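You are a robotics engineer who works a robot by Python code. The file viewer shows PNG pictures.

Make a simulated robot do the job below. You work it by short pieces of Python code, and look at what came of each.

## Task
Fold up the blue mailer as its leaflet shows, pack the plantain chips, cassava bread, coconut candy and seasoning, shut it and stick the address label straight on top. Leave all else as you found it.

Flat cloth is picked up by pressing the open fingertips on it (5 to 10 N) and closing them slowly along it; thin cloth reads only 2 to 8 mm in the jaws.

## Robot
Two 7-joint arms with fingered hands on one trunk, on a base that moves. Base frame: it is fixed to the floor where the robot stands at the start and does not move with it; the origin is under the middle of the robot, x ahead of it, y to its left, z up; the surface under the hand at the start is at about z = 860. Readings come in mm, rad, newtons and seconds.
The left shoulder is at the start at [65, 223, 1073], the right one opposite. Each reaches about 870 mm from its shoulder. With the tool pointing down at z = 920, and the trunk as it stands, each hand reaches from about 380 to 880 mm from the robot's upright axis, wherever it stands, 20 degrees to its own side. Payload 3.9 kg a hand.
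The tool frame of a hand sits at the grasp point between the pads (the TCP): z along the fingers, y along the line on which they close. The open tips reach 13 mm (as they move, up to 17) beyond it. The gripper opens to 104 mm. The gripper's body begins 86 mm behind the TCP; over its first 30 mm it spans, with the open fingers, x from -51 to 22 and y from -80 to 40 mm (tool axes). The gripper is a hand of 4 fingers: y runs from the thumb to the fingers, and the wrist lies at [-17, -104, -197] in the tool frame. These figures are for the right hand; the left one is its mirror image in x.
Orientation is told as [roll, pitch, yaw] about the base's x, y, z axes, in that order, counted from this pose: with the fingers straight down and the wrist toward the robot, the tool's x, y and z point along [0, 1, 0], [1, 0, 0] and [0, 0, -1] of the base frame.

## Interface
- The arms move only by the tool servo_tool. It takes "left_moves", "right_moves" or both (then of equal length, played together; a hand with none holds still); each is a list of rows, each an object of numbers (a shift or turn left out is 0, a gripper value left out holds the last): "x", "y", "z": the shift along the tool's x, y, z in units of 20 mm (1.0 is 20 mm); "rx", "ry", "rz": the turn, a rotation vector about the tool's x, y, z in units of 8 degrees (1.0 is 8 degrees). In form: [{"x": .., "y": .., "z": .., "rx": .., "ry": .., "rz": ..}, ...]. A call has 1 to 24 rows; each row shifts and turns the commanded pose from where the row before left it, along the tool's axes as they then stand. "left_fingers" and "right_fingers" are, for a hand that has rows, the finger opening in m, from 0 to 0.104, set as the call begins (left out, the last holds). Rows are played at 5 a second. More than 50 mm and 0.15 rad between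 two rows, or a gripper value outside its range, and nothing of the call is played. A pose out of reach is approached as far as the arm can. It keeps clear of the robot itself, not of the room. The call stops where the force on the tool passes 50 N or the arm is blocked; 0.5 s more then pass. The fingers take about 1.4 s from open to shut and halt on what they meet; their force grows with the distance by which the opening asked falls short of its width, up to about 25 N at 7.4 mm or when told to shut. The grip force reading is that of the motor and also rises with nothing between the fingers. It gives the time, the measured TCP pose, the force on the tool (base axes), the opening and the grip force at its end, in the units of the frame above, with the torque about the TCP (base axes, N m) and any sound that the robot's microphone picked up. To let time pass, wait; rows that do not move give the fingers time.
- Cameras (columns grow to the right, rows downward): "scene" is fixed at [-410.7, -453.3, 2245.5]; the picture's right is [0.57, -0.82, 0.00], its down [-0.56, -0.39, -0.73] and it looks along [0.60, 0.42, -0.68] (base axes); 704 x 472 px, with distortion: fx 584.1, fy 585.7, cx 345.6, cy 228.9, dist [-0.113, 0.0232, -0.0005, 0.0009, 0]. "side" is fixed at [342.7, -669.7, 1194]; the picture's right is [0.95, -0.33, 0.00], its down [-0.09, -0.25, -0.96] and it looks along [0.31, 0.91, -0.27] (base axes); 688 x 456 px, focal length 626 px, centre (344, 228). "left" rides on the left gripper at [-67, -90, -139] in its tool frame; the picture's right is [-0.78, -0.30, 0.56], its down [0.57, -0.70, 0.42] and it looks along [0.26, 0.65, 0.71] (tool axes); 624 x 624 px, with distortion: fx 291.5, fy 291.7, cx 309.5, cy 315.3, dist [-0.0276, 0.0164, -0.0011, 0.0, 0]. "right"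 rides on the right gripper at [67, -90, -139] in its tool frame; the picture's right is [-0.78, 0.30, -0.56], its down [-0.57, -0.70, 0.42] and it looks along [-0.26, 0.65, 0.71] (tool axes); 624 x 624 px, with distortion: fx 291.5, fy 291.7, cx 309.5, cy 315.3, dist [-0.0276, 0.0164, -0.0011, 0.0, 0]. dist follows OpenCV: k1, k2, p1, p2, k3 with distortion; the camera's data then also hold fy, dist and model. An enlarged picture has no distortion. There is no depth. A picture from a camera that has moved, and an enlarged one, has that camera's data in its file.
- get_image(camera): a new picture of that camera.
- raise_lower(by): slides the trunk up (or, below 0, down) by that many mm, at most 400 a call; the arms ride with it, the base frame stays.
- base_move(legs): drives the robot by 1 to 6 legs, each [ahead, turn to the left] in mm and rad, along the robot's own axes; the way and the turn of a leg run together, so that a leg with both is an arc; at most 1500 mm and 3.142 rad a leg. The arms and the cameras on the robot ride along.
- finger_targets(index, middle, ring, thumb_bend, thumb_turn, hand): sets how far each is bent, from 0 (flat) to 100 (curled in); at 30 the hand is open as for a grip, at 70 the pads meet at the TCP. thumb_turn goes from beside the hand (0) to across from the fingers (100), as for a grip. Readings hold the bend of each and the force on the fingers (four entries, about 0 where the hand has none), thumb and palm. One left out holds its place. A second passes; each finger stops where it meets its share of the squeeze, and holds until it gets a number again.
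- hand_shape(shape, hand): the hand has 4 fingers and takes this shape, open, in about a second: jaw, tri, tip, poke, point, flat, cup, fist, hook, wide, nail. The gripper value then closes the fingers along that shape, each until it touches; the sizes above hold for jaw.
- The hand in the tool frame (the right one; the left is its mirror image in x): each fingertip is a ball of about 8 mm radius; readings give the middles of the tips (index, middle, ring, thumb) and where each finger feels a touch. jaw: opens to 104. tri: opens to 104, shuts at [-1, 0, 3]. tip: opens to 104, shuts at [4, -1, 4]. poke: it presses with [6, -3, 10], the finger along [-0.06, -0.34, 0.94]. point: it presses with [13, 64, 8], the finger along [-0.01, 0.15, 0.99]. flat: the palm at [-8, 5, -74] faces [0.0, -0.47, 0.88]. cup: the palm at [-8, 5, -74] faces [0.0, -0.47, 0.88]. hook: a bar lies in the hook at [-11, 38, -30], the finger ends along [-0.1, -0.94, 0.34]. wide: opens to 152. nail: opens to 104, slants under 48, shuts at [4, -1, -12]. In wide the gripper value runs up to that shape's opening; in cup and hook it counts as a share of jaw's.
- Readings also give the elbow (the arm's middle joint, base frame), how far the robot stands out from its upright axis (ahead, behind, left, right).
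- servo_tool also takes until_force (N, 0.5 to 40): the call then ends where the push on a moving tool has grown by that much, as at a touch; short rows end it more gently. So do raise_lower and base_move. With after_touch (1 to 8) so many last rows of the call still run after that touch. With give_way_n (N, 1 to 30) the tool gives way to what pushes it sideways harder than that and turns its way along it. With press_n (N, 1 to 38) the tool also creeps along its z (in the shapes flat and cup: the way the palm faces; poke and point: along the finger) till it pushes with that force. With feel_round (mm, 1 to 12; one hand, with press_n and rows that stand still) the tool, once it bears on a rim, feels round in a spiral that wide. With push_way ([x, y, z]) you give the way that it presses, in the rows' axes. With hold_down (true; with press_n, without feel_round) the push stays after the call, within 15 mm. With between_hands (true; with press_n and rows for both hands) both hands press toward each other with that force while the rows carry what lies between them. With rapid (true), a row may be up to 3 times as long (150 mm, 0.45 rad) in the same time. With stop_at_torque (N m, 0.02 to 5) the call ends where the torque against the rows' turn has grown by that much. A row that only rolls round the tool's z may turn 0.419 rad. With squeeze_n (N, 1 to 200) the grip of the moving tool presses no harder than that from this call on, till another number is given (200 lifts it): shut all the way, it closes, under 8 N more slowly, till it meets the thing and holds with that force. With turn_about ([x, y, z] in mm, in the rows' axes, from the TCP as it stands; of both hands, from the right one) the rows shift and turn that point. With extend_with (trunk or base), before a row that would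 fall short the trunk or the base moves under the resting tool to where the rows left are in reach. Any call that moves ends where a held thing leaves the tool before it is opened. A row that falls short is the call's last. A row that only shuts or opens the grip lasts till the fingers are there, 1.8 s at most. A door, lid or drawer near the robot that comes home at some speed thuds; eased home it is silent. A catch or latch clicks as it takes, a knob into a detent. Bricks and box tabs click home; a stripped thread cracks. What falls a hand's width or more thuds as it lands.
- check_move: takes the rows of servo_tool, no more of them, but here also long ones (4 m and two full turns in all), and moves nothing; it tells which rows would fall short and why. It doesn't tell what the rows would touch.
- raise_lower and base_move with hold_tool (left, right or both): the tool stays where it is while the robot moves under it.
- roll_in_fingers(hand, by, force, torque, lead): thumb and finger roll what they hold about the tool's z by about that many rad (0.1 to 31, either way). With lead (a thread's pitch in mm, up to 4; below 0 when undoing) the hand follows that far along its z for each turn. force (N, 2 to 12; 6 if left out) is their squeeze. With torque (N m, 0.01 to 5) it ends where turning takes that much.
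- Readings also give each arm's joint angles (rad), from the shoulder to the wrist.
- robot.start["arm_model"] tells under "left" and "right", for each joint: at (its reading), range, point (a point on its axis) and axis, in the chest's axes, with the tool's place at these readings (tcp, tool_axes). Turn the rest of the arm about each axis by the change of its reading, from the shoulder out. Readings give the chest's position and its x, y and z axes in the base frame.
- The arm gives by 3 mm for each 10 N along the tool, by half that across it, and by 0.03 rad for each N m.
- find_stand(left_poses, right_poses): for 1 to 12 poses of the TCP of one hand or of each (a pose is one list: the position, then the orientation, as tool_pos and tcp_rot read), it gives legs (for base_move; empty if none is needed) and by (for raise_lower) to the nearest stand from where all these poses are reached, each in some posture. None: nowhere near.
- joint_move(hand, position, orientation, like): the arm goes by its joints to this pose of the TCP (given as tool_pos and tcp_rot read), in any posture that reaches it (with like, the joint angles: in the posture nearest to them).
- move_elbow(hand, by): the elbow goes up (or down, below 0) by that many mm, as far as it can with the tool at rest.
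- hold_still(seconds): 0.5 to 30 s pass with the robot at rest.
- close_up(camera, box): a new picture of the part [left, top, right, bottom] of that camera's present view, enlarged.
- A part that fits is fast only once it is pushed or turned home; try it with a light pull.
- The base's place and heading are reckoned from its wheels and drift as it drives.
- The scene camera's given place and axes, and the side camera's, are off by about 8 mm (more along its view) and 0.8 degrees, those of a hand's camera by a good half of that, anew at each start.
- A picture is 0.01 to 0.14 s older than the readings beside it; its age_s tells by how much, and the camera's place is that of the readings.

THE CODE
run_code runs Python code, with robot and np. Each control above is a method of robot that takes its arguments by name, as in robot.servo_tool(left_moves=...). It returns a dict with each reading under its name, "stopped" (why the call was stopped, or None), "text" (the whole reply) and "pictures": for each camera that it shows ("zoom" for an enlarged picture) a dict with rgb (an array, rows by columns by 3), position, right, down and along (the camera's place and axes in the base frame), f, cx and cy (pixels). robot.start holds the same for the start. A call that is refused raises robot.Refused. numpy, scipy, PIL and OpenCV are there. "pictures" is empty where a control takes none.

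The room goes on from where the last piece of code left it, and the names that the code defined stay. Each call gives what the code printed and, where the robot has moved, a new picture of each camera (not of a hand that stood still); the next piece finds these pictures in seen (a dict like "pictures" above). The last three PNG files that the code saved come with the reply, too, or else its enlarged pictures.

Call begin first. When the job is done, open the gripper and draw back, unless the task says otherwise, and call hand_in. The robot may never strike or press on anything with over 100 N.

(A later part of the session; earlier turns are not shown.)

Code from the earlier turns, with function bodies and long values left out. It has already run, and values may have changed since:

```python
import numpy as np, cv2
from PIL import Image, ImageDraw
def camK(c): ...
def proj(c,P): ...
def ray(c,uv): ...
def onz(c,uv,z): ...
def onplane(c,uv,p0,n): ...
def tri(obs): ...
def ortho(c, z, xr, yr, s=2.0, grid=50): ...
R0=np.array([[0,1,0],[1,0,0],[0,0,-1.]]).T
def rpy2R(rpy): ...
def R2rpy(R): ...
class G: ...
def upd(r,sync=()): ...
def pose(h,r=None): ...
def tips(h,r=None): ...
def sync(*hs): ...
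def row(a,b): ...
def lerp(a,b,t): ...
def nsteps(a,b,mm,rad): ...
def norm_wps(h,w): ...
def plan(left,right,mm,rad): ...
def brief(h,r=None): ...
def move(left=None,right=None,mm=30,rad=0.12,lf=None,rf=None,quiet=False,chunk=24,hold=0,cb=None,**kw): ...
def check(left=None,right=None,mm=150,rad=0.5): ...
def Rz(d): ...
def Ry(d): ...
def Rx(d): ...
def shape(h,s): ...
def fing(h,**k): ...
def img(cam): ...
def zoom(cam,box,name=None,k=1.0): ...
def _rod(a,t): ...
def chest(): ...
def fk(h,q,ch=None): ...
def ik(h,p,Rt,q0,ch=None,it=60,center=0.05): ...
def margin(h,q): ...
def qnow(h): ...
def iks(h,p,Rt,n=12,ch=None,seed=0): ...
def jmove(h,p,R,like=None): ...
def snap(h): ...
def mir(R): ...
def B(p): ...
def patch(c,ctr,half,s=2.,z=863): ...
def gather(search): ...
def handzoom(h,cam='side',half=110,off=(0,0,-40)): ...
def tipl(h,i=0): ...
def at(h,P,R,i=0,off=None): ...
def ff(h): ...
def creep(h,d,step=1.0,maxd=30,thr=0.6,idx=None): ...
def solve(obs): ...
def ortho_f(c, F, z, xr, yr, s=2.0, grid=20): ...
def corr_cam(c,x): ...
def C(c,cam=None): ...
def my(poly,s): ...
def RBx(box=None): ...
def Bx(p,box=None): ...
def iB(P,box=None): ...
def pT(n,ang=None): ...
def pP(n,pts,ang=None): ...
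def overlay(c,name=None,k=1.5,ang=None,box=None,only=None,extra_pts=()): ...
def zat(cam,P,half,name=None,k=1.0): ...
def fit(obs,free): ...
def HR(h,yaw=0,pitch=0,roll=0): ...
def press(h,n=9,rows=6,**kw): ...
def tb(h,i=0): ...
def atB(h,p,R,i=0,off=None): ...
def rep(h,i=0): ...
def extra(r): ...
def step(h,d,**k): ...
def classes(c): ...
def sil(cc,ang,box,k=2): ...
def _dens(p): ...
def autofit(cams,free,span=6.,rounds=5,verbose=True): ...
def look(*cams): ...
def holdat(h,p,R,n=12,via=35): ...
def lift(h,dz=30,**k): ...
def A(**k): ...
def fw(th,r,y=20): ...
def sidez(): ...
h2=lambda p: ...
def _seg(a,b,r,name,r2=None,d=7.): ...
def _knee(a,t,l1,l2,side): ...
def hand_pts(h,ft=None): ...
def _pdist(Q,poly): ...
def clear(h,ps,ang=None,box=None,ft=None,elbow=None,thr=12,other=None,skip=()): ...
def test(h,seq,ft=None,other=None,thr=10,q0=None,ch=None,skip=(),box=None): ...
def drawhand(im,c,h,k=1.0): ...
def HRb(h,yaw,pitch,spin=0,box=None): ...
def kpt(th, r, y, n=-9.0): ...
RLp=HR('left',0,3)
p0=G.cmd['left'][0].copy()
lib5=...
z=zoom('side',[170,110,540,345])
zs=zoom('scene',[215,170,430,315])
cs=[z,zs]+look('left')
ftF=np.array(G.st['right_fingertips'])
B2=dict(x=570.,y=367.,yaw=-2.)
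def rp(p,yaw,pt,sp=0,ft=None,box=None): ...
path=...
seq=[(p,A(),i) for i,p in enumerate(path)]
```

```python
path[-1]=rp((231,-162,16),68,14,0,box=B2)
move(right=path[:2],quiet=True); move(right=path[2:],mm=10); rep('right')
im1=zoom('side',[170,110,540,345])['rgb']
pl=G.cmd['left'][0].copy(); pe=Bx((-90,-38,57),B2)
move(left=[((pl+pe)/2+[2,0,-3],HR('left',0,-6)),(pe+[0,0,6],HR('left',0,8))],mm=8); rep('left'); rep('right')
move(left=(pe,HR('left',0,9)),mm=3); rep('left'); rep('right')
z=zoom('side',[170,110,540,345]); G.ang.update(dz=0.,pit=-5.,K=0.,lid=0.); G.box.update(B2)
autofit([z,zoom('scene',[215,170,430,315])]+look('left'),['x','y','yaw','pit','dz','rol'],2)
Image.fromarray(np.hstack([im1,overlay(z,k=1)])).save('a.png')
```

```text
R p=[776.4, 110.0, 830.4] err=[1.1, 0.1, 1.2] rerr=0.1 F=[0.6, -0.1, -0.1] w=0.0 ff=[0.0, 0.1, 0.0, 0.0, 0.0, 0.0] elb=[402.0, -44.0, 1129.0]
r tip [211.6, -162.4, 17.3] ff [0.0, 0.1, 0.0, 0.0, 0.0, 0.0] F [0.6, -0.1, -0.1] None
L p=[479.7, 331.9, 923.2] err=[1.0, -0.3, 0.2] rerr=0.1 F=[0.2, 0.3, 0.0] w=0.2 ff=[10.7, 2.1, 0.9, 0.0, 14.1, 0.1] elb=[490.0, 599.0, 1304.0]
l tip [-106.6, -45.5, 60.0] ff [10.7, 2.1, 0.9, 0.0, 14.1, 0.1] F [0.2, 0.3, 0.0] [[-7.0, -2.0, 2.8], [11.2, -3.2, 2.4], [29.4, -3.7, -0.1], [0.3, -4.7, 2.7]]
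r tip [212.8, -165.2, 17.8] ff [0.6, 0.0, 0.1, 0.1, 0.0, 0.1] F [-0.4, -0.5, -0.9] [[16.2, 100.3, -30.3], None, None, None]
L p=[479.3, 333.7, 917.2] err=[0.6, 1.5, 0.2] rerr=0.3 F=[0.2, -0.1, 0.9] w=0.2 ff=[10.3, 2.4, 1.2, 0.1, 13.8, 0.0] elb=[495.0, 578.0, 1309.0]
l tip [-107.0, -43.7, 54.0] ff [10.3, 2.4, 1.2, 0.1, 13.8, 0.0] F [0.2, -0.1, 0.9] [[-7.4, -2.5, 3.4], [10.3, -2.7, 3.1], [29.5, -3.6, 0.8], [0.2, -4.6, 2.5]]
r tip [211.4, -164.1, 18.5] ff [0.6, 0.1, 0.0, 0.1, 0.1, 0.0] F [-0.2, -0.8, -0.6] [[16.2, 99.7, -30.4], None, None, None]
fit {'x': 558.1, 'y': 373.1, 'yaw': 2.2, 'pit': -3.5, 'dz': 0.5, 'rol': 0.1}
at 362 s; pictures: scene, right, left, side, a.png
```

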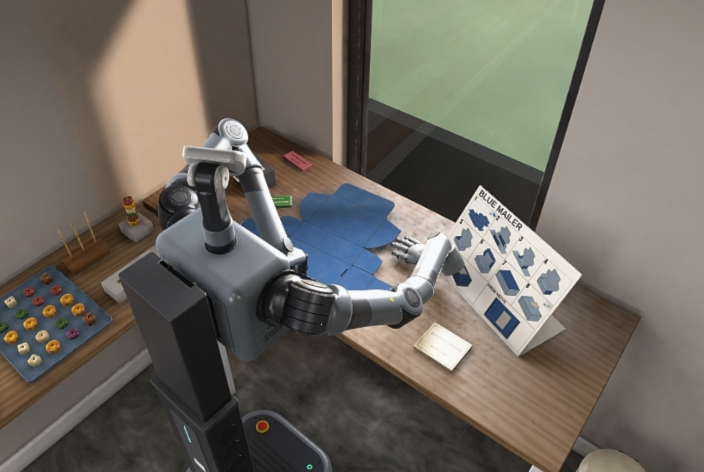

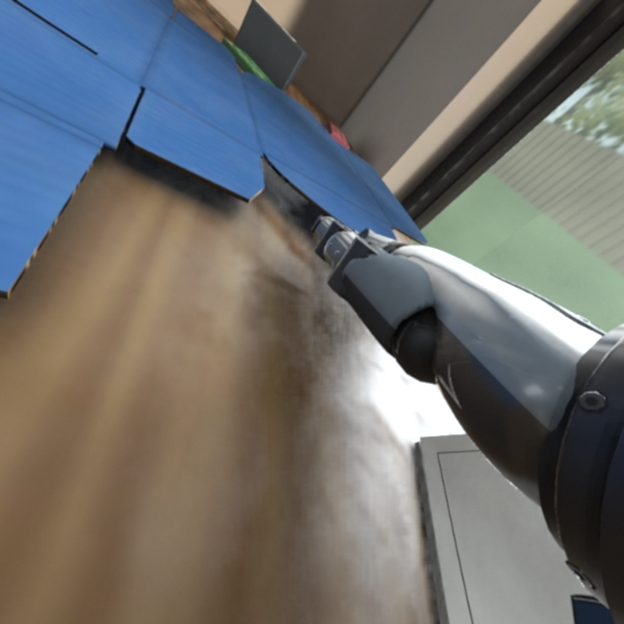

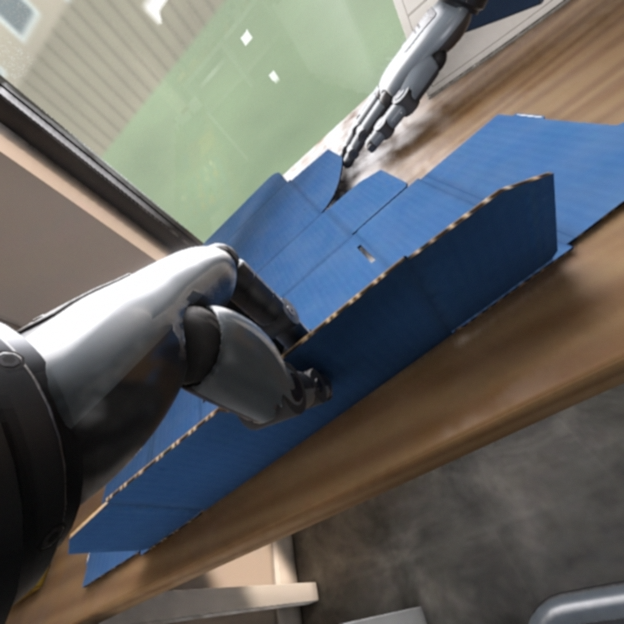

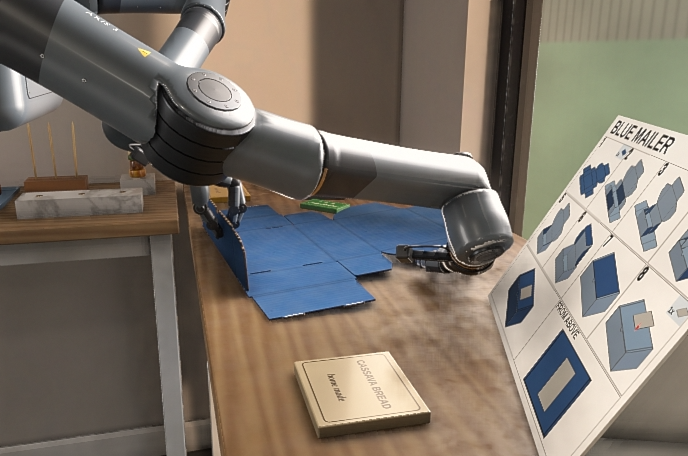

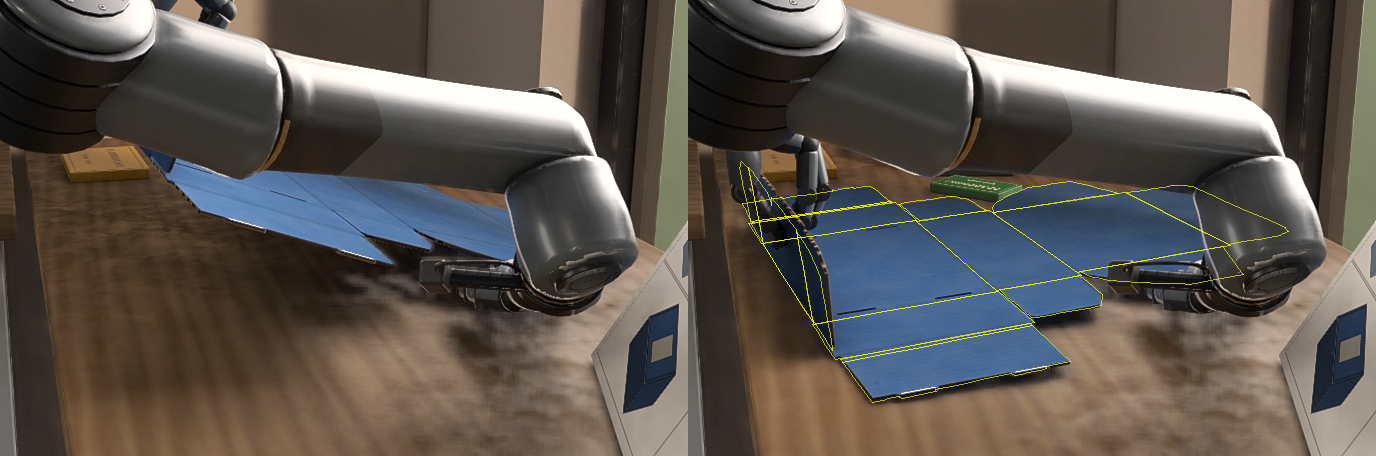

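```python
move(right=(G.cmd['right'][0]+[-6,-25,0],None),mm=8,quiet=True)
move(left=[((pl+pe)/2+[2,0,-3],HR('left',2,-6)),(pl+[-8,0,25],RBx(B2)@mir(Ry(21)@R0))],mm=10); rep('left')
z=zoom('side',[170,110,540,345]); G.ang.update(dz=160.,pit=21.,K=1.5,lid=1.); G.box.update(x=585.,y=367.,yaw=-2.)
autofit([z,zoom('scene',[215,170,430,315])]+look('left'),['x','y','yaw','pit','dz','rol'],3)
overlay(z,'a',1)
tk=Bx(pP('T',(398,0))); print('tuck edge',tk,'flat box x',tk[0]-398)
```

```text
L p=[525.7, 331.1, 1077.5] err=[0.8, 0.7, 1.5] rerr=0.2 F=[0.7, 0.4, -1.4] w=0.2 ff=[9.9, 1.9, 1.5, 0.1, 13.0, 0.1] elb=[420.0, 663.0, 1413.0]
l tip [-33.3, -47.3, 213.2] ff [9.9, 1.9, 1.5, 0.1, 13.0, 0.1] F [0.7, 0.4, -1.4] [[-7.0, -2.4, 4.4], [10.9, -3.1, 3.9], [28.7, -3.1, -0.1], [0.7, -5.3, 2.4]]
fit {'x': 580.5, 'y': 370.0, 'yaw': 0.8, 'pit': 21.8, 'dz': 163.8, 'rol': 0.1}
tuck edge [948.72722942 374.89374586 859.3607674 ] flat box x 550.727229418739
at 367 s; pictures: scene, right, left, side, a.png
```

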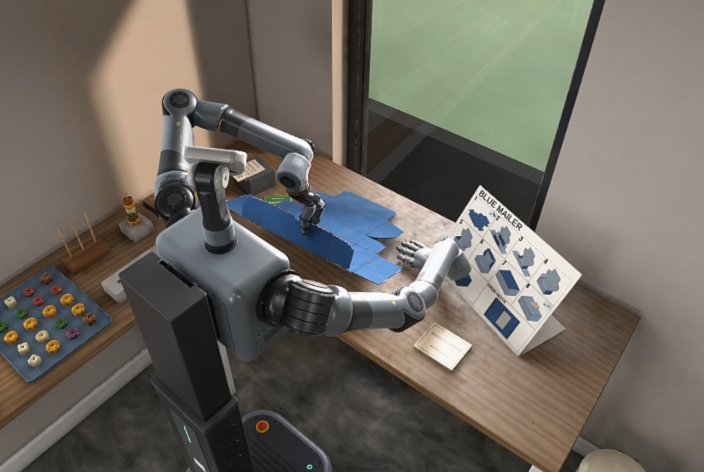

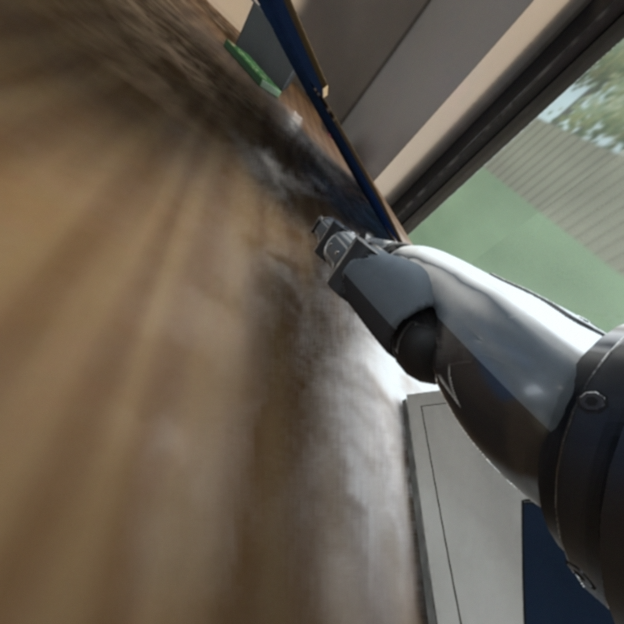

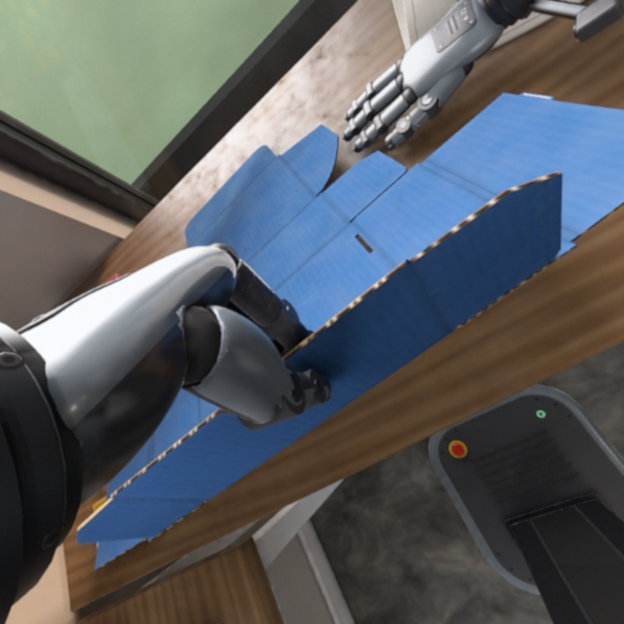

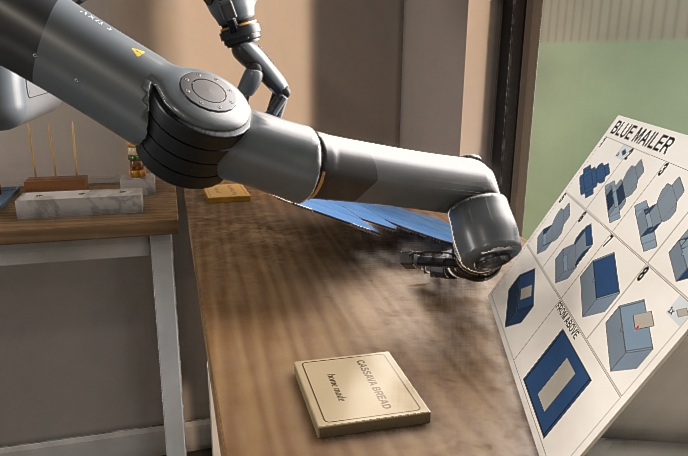

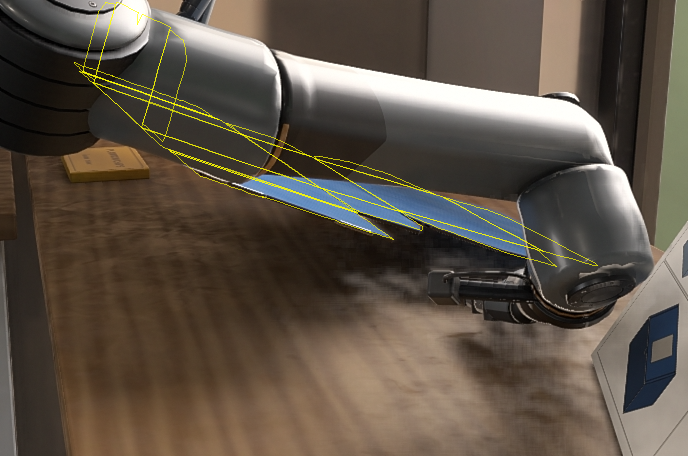

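```python
B2=dict(x=556.,y=370.,yaw=0.8)
for cand in (((220,-105,28),79,24,6),((215,-100,30),80,26,8),((225,-95,26),78,24,4)):
    ps=rp(*cand,box=B2); print(cand); test('right',[(ps,A(),'lifted')],thr=22)
    for dz,pit in ((110,14),(70,7),(35,0),(0,-7)):
        print('   ',dz,clear('right',ps,A(dz=dz,pit=pit,K=0,lid=0),dict(B2,x=556+max(pit,0)**2/16),thr=14,skip=('desk','leaflet')))
```

```text
((220, -105, 28), 79, 24, 6)
lifted UNREACH 34 1 WR/ringP:-10 WR/ringM:-9 WR/midP:-8 lid/ringD:5 lid/ringM:7 lid/idxM:8 leaflet/wrist:10 desk/ringTip:15 desk/midTip:17
    110 WR/midM:-10 WR/midD:-7 WR/midP:-7 lid/idxD:-5 lid/midD:-5 lid/ringTip:-4
    70 WR/idxD:-9 WR/midM:-9 lid/idxD:-9 WR/midD:-8 lid/midD:-6 lid/midTip:-2
    35 WR/midM:-9 WR/midP:-9 WR/ringM:-9 lid/idxD:-8 lid/idxM:-1 lid/midD:-1
    0 WR/midP:-10 WR/ringM:-9 WR/ringP:-8 lid/idxD:-6 lid/idxM:-2 lid/idxTip:1
((215, -100, 30), 80, 26, 8)
lifted UNREACH 37 2 WR/ringP:-11 WR/ringM:-9 WR/midP:-5 lid/ringD:2 lid/ringM:2 leaflet/wrist:6 lid/idxM:6 desk/ringTip:15 leaflet/fore:15
    110 WR/midM:-9 WR/midP:-8 WR/ringD:-7 lid/idxM:-6 lid/midD:-6 lid/midM:-6
    70 WR/midD:-9 WR/midM:-9 WR/ringD:-9 lid/idxD:-8 lid/midD:-7 lid/midM:-7 eKR/thTip:13
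    35 WR/midM:-10 WR/midP:-10 WR/ringM:-9 lid/idxD:-9 lid/midD:-4 lid/midM:-4 eKR/thTip:14
    0 WR/midP:-10 WR/ringM:-9 WR/ringP:-9 lid/idxD:-8 lid/idxM:-3 lid/idxTip:-1
((225, -95, 26), 78, 24, 4)
lifted UNREACH 33 1 WR/palm:-10 WR/ringM:-9 WR/ringP:-9 lid/ringD:-2 lid/ringM:-2 lid/idxM:4 desk/ringTip:15 leaflet/wrist:15 desk/midTip:16
    110 WR/midM:-10 WR/midD:-7 WR/midP:-7 lid/idxM:-7 lid/midD:-7 lid/midM:-7
    70 WR/midM:-9 WR/ringD:-8 lid/idxD:-8 lid/midD:-8 lid/midM:-8 WR/midD:-7
    35 WR/midM:-10 WR/midP:-10 WR/ringM:-9 lid/idxD:-6 lid/idxM:-5 lid/ringM:-3
    0 WR/midP:-10 WR/ringM:-9 WR/ringP:-9 lid/idxD:-8 lid/idxM:-8 lid/ringM:2
at 367 s; pictures: none, as the robot has not moved
```

```python
r=upd(robot.raise_lower(by=-50,hold_tool='both'),('left','right')); print(r['stopped'],r['chest position'],extra(r)); rep('left')
p1=rp((232,-195,20),70,17,2,box=B2); p2=rp((232,-125,18),74,20,3,box=B2); p3=rp((232,-118,48),76,30,8,box=B2)
test('right',[(p,A(),i) for i,p in enumerate((p1,p2,p3))],thr=25)
for dz,pit in ((130,14),(90,7),(50,0),(0,-10)):
    print('   ',dz,clear('right',p3,A(dz=dz,pit=pit,K=0,lid=0),dict(B2,x=556+pit**2/25),thr=25,skip=('desk','leaflet','WR','lid')))
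test('left',[((Bx((-95,-38,55),B2),RBx(B2)@mir(Ry(-pt)@R0)),A(),pt) for pt in (12,0,-5)],thr=-99)
```

```text
None [112.6, 276.0, 1227.9] []
l tip [-54.3, -44.6, 213.6] ff [9.7, 1.9, 1.1, 0.0, 12.6, 0.0] F [-1.1, -0.5, -0.3] [[-6.6, -2.0, 3.5], [11.0, -3.3, 3.9], [29.5, -3.5, 0.1], [-0.4, -4.8, 3.0]]
0 m0.72(j4) desk/midTip:10 desk/ringTip:11 desk/midD:12 leaflet/wrist:14 WR/idxD:17 WR/idxM:17 WR/midTip:18 leaflet/flange:20 leaflet/palm:22
1 m0.39(j4) WR/ringP:-10 WR/ringM:-9 WR/ringD:-2 desk/midTip:8 desk/ringTip:8 desk/midD:10 leaflet/wrist:17 lid/midTip:21 lid/midD:22
2 UNREACH 14 0 WR/midTip:-9 WR/idxD:-8 WR/midD:-8 lid/midTip:-7 lid/midD:-1 lid/idxTip:0 leaflet/wrist:3 leaflet/fore:11 leaflet/flange:17
    130 
    90 
    50 
    0 
12 m0.10(j4) 
0 m0.08(j4) 
-5 m0.10(j4)
at 369 s; pictures: scene, side
```

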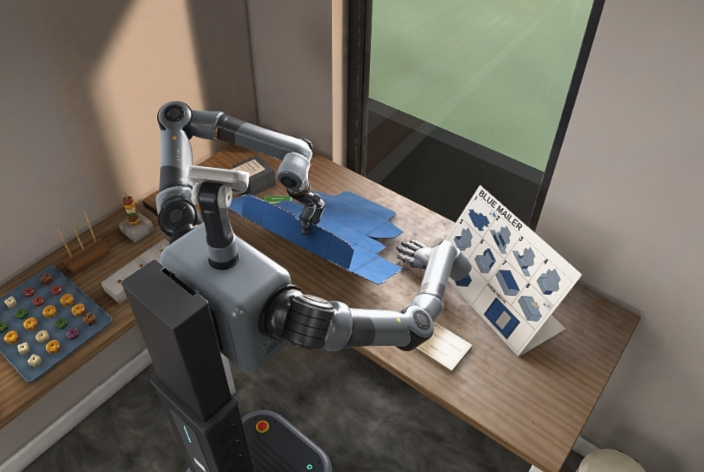

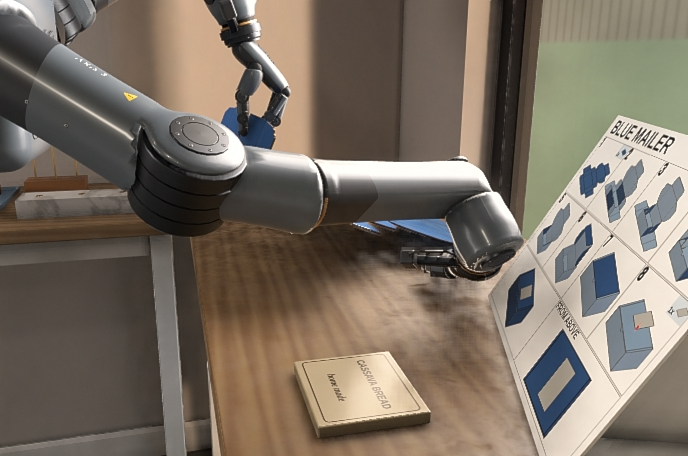

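```python
p1=rp((225,-195,20),68,16,2,box=B2); p2=rp((224,-122,18),72,20,3,box=B2); p3=rp((220,-112,46),73,28,8,box=B2)
test('right',[(p,A(),i) for i,p in enumerate((p1,p2,p3))],thr=25,skip=('WR','lid'))
print(clear('right',p3,A(dz=90,pit=7,K=0,lid=0),B2,thr=25,skip=('desk','leaflet','WR','lid')))
move(right=[p1,p2],mm=10); rep('right')
move(right=p3,mm=6); rep('right')
pl=G.cmd['left'][0].copy(); pe=Bx((-93,-40,57),B2); Rl=lambda pt:RBx(B2)@mir(Ry(-pt)@R0)
move(left=[((pl+pe)/2+[-2,0,-3],Rl(-5)),(pe+[0,0,6],Rl(10))],mm=8); rep('left'); rep('right')
move(left=(pe,Rl(11)),mm=3); rep('left'); rep('right')
G.ang.update(dz=0.,pit=-10.,K=0.,lid=0.); G.box.update(B2)
z=zoom('side',[170,110,540,345]); zs=zoom('scene',[215,170,430,315])
autofit([z,zs]+look('left'),['x','y','yaw','pit','dz','rol'],2)
Image.fromarray(np.hstack([overlay(z,k=1),np.array(overlay(zs,k=1))[:456]])).save('a.png')
```

```text
0 m0.86(j6) desk/midTip:9 desk/ringTip:11 desk/midD:12
1 m0.70(j2) desk/midTip:8 desk/ringTip:8 desk/midD:10
2 m0.65(j2) eKR/thTip:21 eKR/thD:22 eKR/thM:23 IR/fore:24
eKR/thD:18 eKR/thTip:18 IR/cam:19 eKR/thM:19
R p=[771.1, 169.8, 820.0] err=[0.1, 0.7, -1.7] rerr=0.3 F=[-0.8, 0.4, -0.4] w=0.2 ff=[0.1, 0.0, 0.0, 0.0, 0.0, 0.0] elb=[415.0, -28.0, 1084.0]
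r tip [199.6, -121.1, 16.7] ff [0.1, 0.0, 0.0, 0.0, 0.0, 0.0] F [-0.8, 0.4, -0.4] None
R p=[764.3, 189.6, 837.8] err=[-0.2, 0.7, -0.1] rerr=0.4 F=[0.0, 0.0, -0.6] w=0.2 ff=[0.1, 0.1, 0.3, 0.0, 0.0, 0.1] elb=[417.0, -15.0, 1085.0]
r tip [195.4, -110.3, 45.4] ff [0.1, 0.1, 0.3, 0.0, 0.0, 0.1] F [0.0, 0.0, -0.6] None
L p=[463.0, 329.0, 923.5] err=[-0.6, 0.3, 0.5] rerr=0.4 F=[0.0, -0.5, 0.7] w=0.2 ff=[9.1, 2.8, 1.6, 0.0, 13.5, 0.1] elb=[496.0, 543.0, 1320.0]
l tip [-114.9, -45.9, 60.4] ff [9.1, 2.8, 1.6, 0.0, 13.5, 0.1] F [-0.0, -0.5, 0.7] [[-6.2, -2.6, 4.0], [11.0, -3.0, 4.3], [28.9, -3.2, -0.4], [-0.1, -4.6, 3.5]]
r tip [195.0, -110.9, 44.9] ff [0.6, 0.0, 0.0, 0.1, 0.1, 0.1] F [-0.4, 0.0, -0.8] [[16.7, 54.5, -72.2], None, None, None]
L p=[463.0, 329.7, 916.4] err=[-0.6, 1.0, -0.6] rerr=0.5 F=[-0.7, -0.3, 3.7] w=0.2 ff=[9.6, 2.9, 1.7, 0.0, 14.1, 0.1] elb=[501.0, 527.0, 1322.0]
l tip [-114.8, -45.2, 53.3] ff [9.6, 2.9, 1.7, 0.0, 14.1, 0.1] F [-0.7, -0.3, 3.7] [[-7.0, -2.8, 3.7], [11.0, -2.6, 4.4], [28.9, -3.1, 1.3], [0.1, -4.6, 2.8]]
r tip [195.1, -110.8, 44.8] ff [0.6, 0.0, 0.0, 0.0, 0.0, 0.0] F [0.2, -0.3, -0.7] [[17.2, 54.3, -70.7], None, None, None]
fit {'x': 547.6, 'y': 369.8, 'yaw': 2.3, 'pit': -12.5, 'dz': 1.5, 'rol': 0.6}
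at 378 s; pictures: scene, right, left, side, a.png
```

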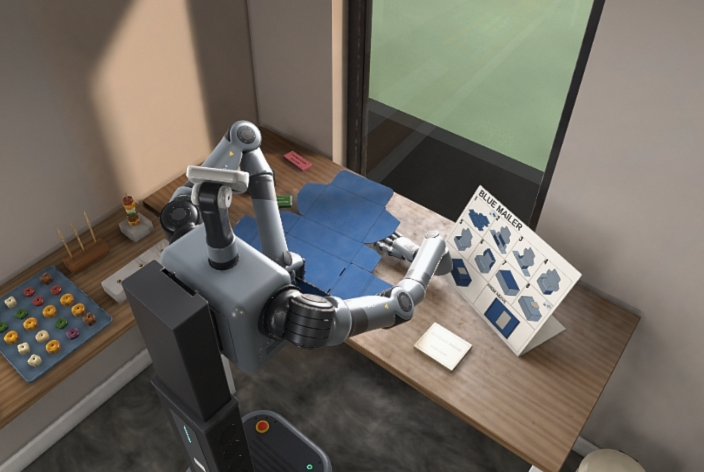

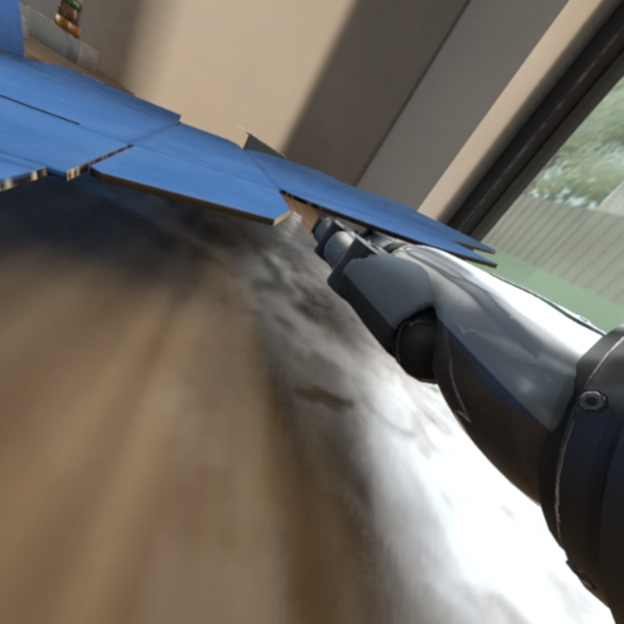

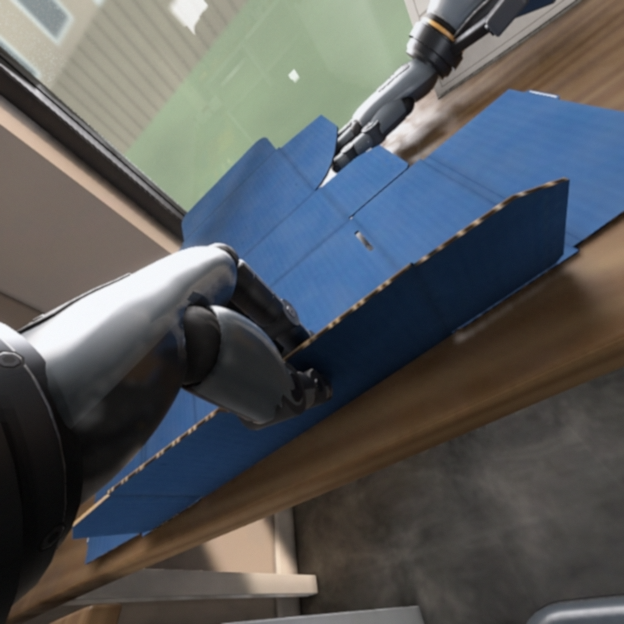

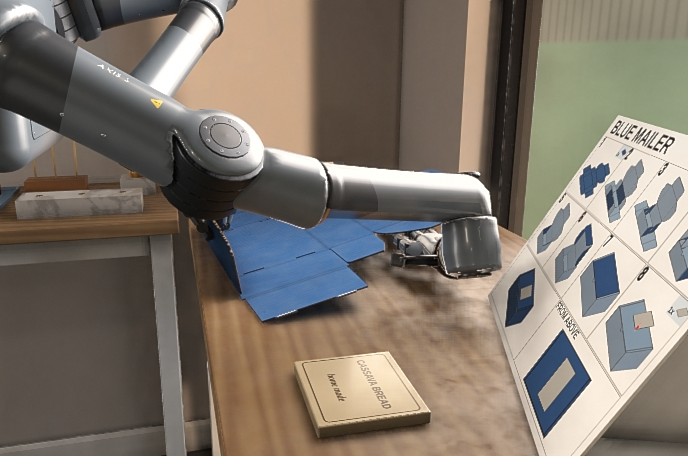

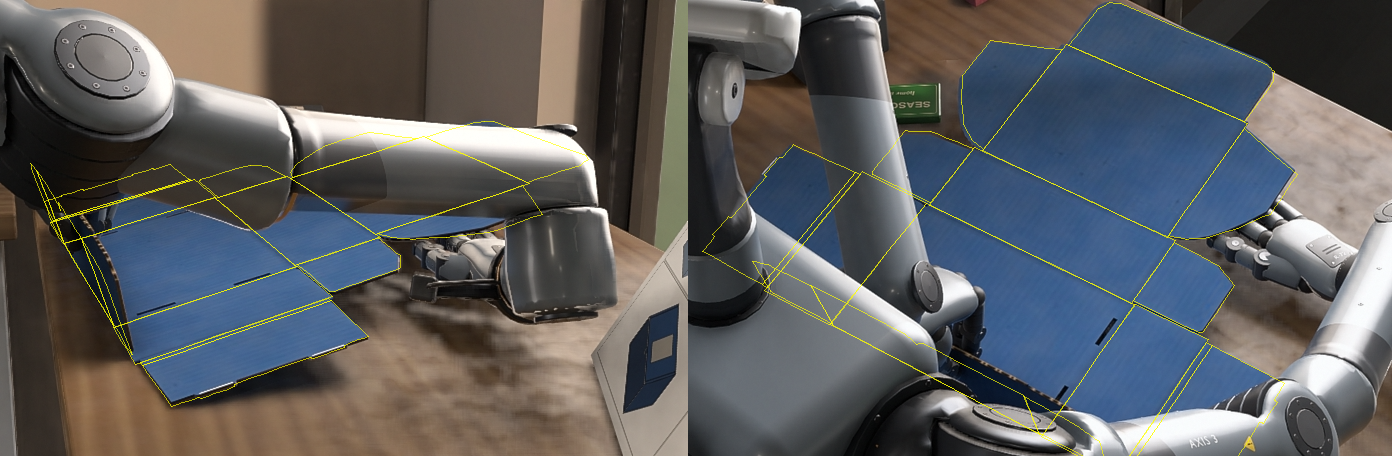

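```python
step('left',(0,0,1.5))
move(left=G.cmd['left'],lf=45,hold=6,quiet=True); rep('right')
move(left=[(G.cmd['left'][0]+[-3,-5,50],Rl(0)),(Bx((-20,-30,170)),Rl(-10)),(Bx((80,40,230)),Rl(0))],mm=20)
jmove('left',Bx((40,170,215)),HR('left',70,8),like=[0.95,1.6,-0.8,2.1,1.4,-1.0,0.8])
shape('left','point'); move(left=G.cmd['left'],hold=4,quiet=True)
z=zoom('side',[170,110,540,345]); zs=zoom('scene',[215,170,430,315])
autofit([z,zs]+look('left'),['x','y','yaw','pit','rol'],1.5); rep('right')
test('left',[(atB('left',(5,58,zz),HR('left',85,8)),A(),zz) for zz in (140,60,30)],thr=15)
```

```text
r tip [225.2, -116.9, 44.5] ff [0.6, 0.1, 0.0, 0.0, 0.1, 0.1] F [-0.4, -0.4, -0.8] [[16.6, 67.7, -63.1], None, None, None]
L p=[625.7, 411.9, 1087.2] err=[-0.3, -1.0, -2.8] rerr=0.3 F=[-0.1, -0.3, 0.7] w=42.7 ff=[0.0, 0.0, 0.0, 0.1, 0.0, 0.1] elb=[349.0, 705.0, 1388.0]
L p=[580.9, 540.9, 1074.8] err=[0.1, -0.3, -0.2] rerr=0.4 F=[0.3, 0.2, 0.5] w=42.7 ff=[0.0, 0.0, 0.0, 0.0, 0.0, 0.0] elb=[239.0, 752.0, 1104.0] [-0.06  1.09  0.43  2.22  1.8  -1.46 -0.54] []
fit {'x': 546.5, 'y': 379.1, 'yaw': 2.0, 'pit': -8.4, 'rol': -5.4}
r tip [226.6, -125.1, 44.5] ff [0.6, 0.0, 0.0, 0.1, 0.1, 0.0] F [0.5, -0.3, -0.2] [[16.8, 65.0, -64.4], None, None, None]
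140 m0.30(j4) 
60 m0.37(j4) 
30 m0.41(j4) base/idxTip:11
at 393 s; pictures: scene, right, left, side, 422_zoom.png, 423_zoom.png
```

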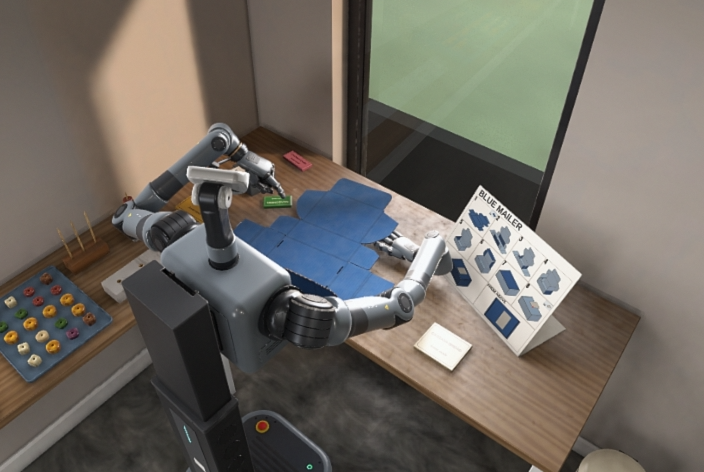

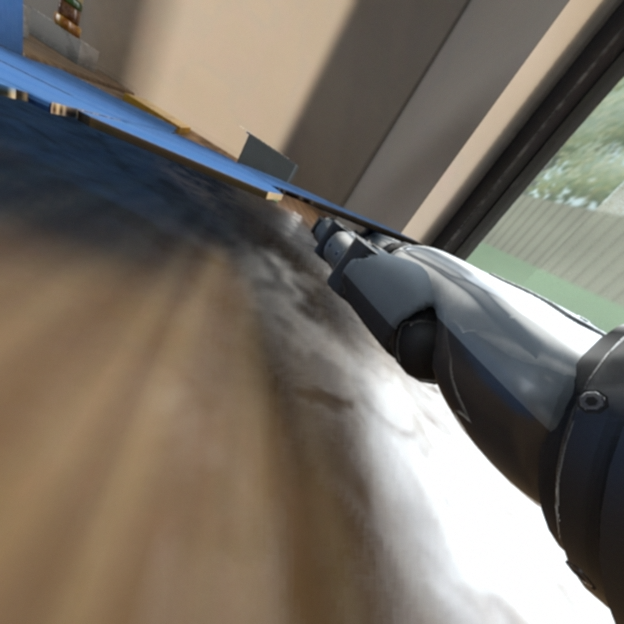

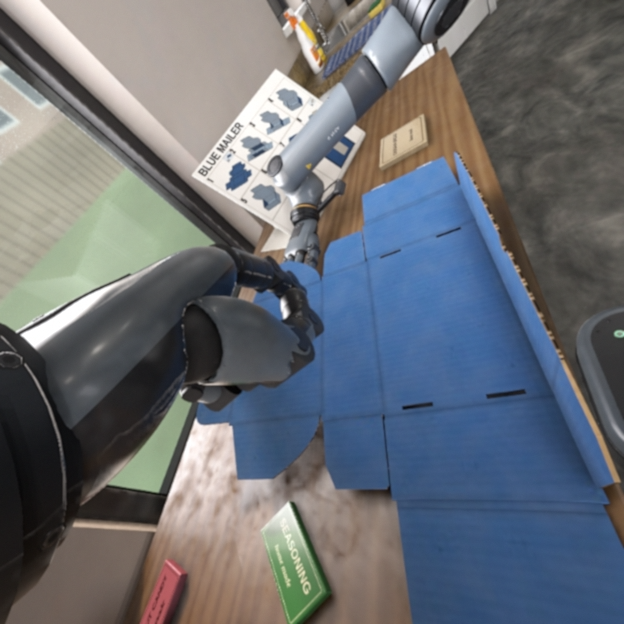

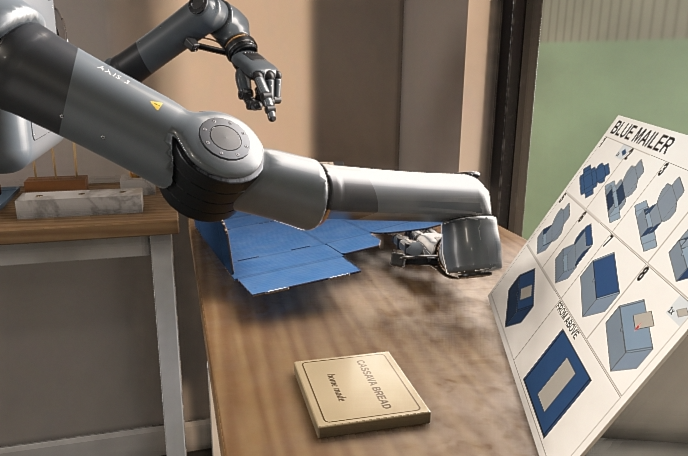

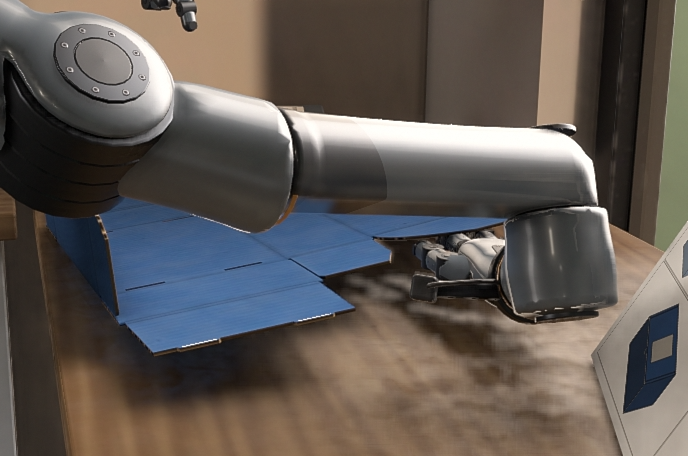

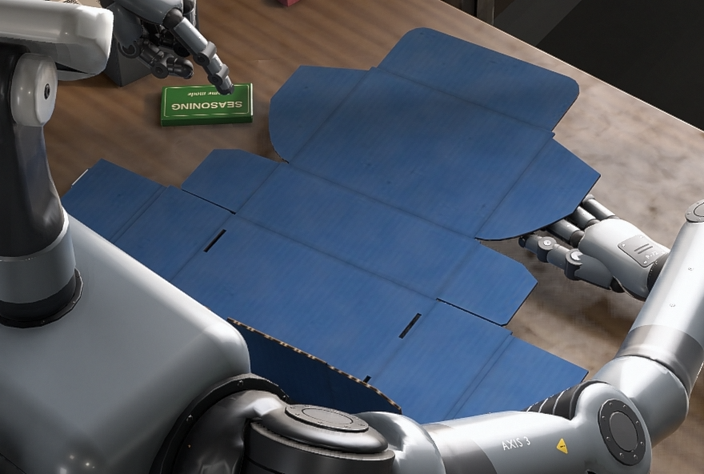

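```python
r=upd(robot.move_elbow(hand='left',by=110),('left',)); print(r['left_elbow'])
RH=HR('left',85,8)
move(left=[atB('left',(5,45,130),RH),atB('left',(5,45,50),RH)],mm=20)
for zz in (38,28,19,10):
    move(left=atB('left',(5,45,zz),RH),mm=5,quiet=True); print(zz,ff('left')[0],ff('right').tolist(),G.st['right_touch'] if 'right_touch' in G.st else None)
r=upd(robot.servo_tool(left_moves=[{}]*6,press_n=17,hold_down=True,push_way=[float(v) for v in RH.T@[0,0,-1.]])); sync('left'); rep('left'); rep('right')
G.ang.update(dz=0.,pit=0.,rol=0.,K=24.)
z=zoom('side',[170,110,540,345]); zs=zoom('scene',[215,150,430,295])
autofit([z,zs]+look('left'),['x','y','yaw','K','lid','WR'],2)
Image.fromarray(np.hstack([overlay(z,k=1),np.array(overlay(zs,k=1))[:456]])).save('a.png')
```

```text
[214.0, 781.8, 1208.1]
L p=[555.5, 487.4, 901.1] err=[0.1, -0.5, -0.1] rerr=0.3 F=[-0.2, -0.6, -0.6] w=0.1 ff=[0.0, 0.0, 0.0, 0.1, 0.2, 0.0] elb=[242.0, 769.0, 1150.0]
38 0.1 [0.6, 0.0, 0.0, 0.0, 0.0, 0.1] [[16.9, 65.0, -65.1], None, None, None]
28 0.1 [0.6, 0.0, 0.0, 0.0, 0.0, 0.0] [[16.5, 55.8, -70.4], None, None, None]
19 2.5 [0.9, 0.1, 0.0, 0.1, 0.5, 0.0] [[17.9, 65.5, -63.2], None, None, [43.6, 60.3, -54.3]]
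10 6.7 [0.0, 0.1, 0.0, 0.0, 3.0, 0.0] [None, None, None, [51.4, 63.4, -47.9]]
l tip [5.1, 45.0, 10.1] ff [13.7, 0.0, 0.0, 0.1, 0.0, 0.1] F [1.4, 2.4, 13.6] [[-13.1, 63.2, 3.8], None, None, None]
r tip [225.6, -125.3, 43.4] ff [0.0, 0.0, 0.1, 0.0, 3.2, 0.1] F [-1.2, -0.8, -3.1] [None, None, None, [46.6, 63.6, -47.9]]
fit {'x': 543.5, 'y': 379.8, 'yaw': 1.8, 'K': 18.2, 'lid': 2.1, 'WR': 21.2}
at 403 s; pictures: scene, right, left, side, a.png
```

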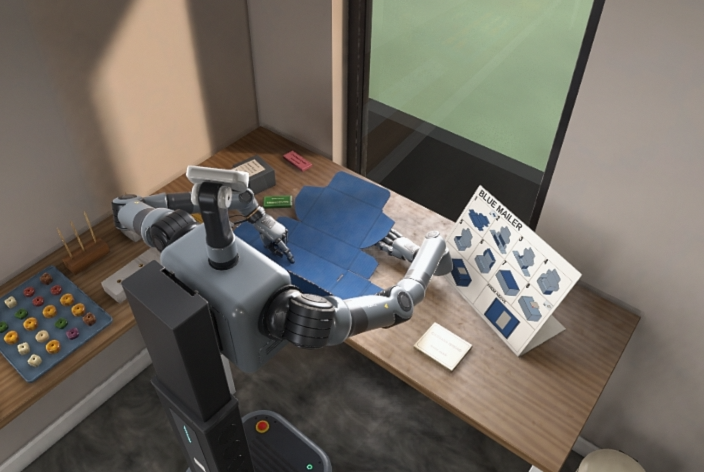

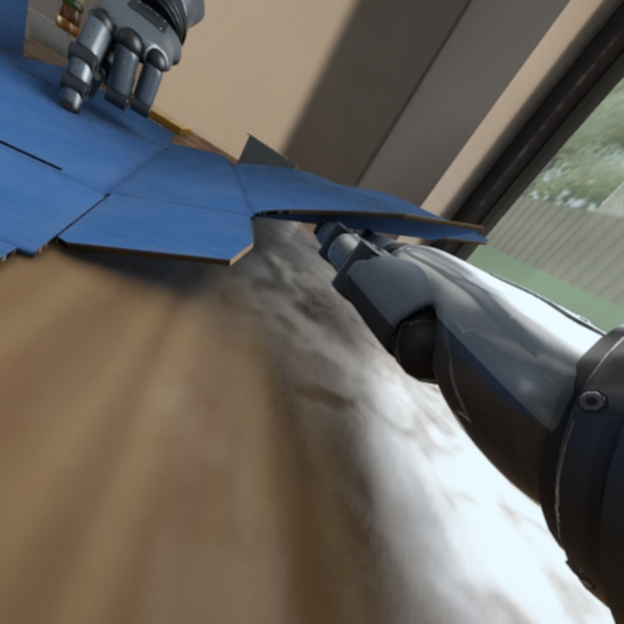

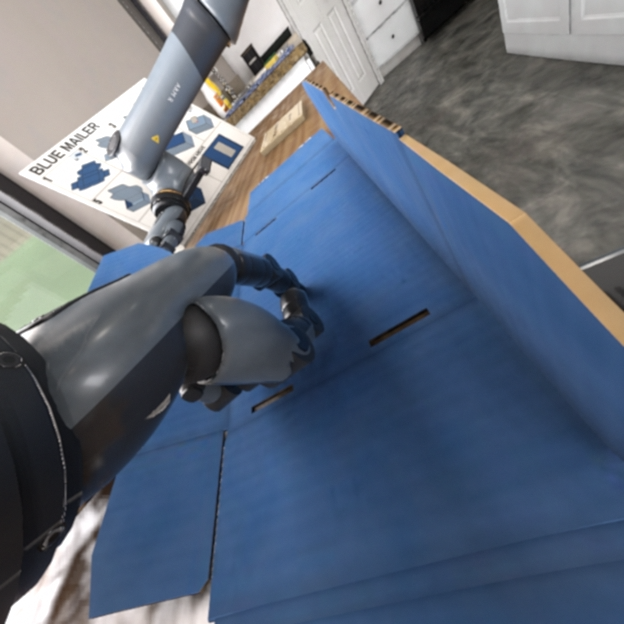

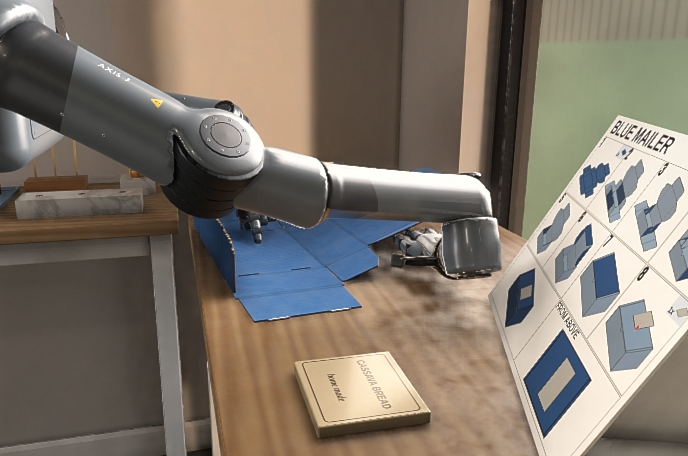

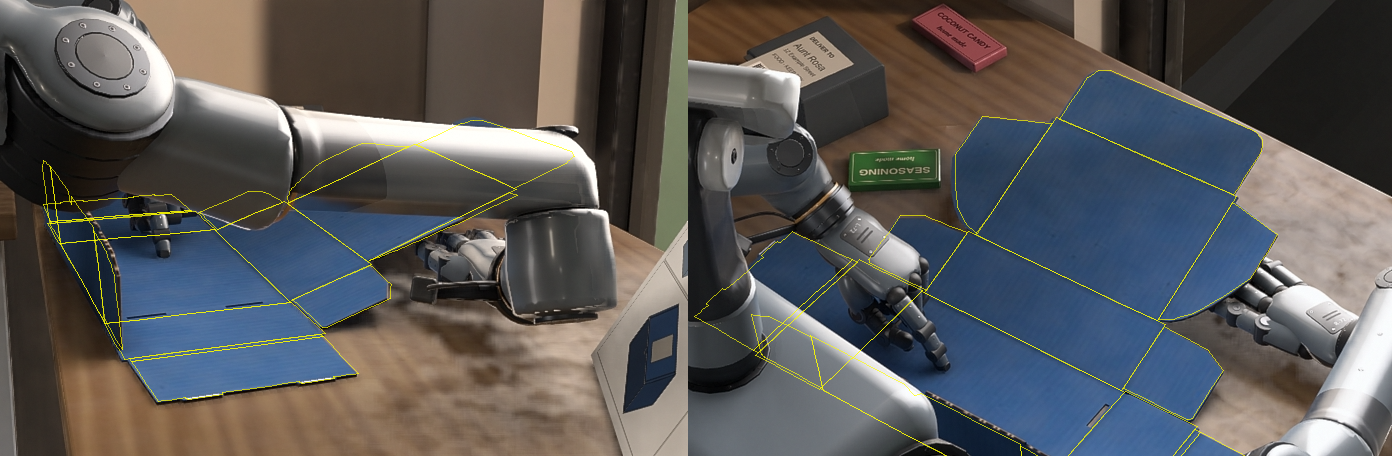

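```python
print(G.st['right_fingertips'],tb('right',3))
def kp(th,r,y,yaw,pt,sp):
    R=HRb('right',yaw,pt,sp); return (Bx(kpt(th,r,y))-R@ftF[3],R)
SW=[(27,108,-112,76,28,6),(36,106,-105,80,30,4),(48,100,-103,84,32,2),(60,88,-102,88,33,2),(72,75,-102,92,33,4),(90,72,-102,94,33,6),(105,72,-102,95,33,8),(122,72,-102,95,33,8)]
test('right',[(kp(*s),A(K=s[0],lid=0,WR=0),s[0]) for s in SW],thr=14,other=pose('left'))
for th in (100,110,122): print(th,clear('left',pose('left'),A(K=th,lid=0,WR=0),thr=20,skip=('base','desk')))
for p,yw,pt in (((-40,85,8),90,12),((-50,100,8),90,16),((-45,100,8),80,16)):
    ps=atB('left',p,HR('left',yw,pt)); test('left',[(ps,A(K=122,lid=2,WR=10),p)],thr=20,skip=('base','desk'))
```

```text
[[17.5, 95.5, -24.1], [-11.4, 105.2, -20.2], [-38.8, 96.2, -24.1], [38.4, 56.6, -46.6]] [ 196.  -161.6   48. ]
27 m0.58(j2) WR/palm:-9 WR/idxP:-5 lid/idxM:-3 lid/idxP:-3 WR/idxM:-2 lid/thTip:3
36 m0.57(j2) WR/palm:-3 WR/idxP:1 lid/idxM:1 lid/idxP:1 lid/thTip:3 WR/thD:4
48 m0.60(j2) lid/thTip:3 WR/thD:5 lid/thD:5 WR/palm:6 WR/thTip:6 lid/idxP:7
60 m0.62(j2) lid/thTip:4 lid/thD:5 K/thTip:6 WR/thD:6 K/thD:7 WR/thTip:8 WR/thM:9 eKR/thD:10 eKR/thM:12
72 m0.64(j2) K/thTip:4 lid/thTip:5 K/thD:6 lid/thD:7 WR/thD:9 eKR/thD:9 WR/thTip:10 eKR/thM:11 K/thM:14
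90 m0.64(j6) K/thTip:4 K/thD:6 lid/thTip:8 eKR/thD:9 lid/thD:10 WR/thD:12 WR/thTip:12 eKR/thM:12 K/thM:14
105 m0.64(j6) K/thTip:4 K/thD:5 eKR/thD:8 lid/thTip:8 eKR/thM:10 lid/thD:11 K/thM:12 WR/thD:12 WR/thTip:13
122 m0.66(j6) K/thTip:3 K/thD:4 eKR/thD:6 eKR/thM:7 lid/thTip:8 K/thM:10 eKR/thP:10 lid/thD:11 WR/thD:13
100 WL/wrist:3 WL/flange:5 lid/palm:5 K/ringP:6 WL/palm:6 lid/ringP:6 K/palm:7 eKL/palm:10 K/ringM:17
110 WL/flange:-14 WL/palm:-12 lid/palm:-11 lid/ringP:-9 WL/wrist:-7 K/ringP:-6 K/palm:-4 eKL/palm:2 eKL/ringTip:8
122 WL/palm:-16 lid/palm:-14 K/ringP:-10 WL/flange:-10 lid/midP:-8 eKL/ringTip:-5 K/midP:-1 K/ringM:-1 eKL/ringD:-1
(-40, 85, 8) m0.45(j4) WL/palm:3 WL/ringP:11 SL/thTip:15 lid/ringP:18 SL/midD:19 SL/midM:19 WL/flange:20
(-50, 100, 8) m0.50(j4) SL/thTip:13 SL/midD:14 SL/midM:14 eFL/thM:16 eFL/thD:17 eFL/thP:17 WL/palm:18
(-45, 100, 8) m0.41(j4) eFL/thP:4 eFL/thM:9 eFL/thD:12 SL/thTip:13 SL/midD:14 SL/midM:14
at 403 s; pictures: none, as the robot has not moved
```

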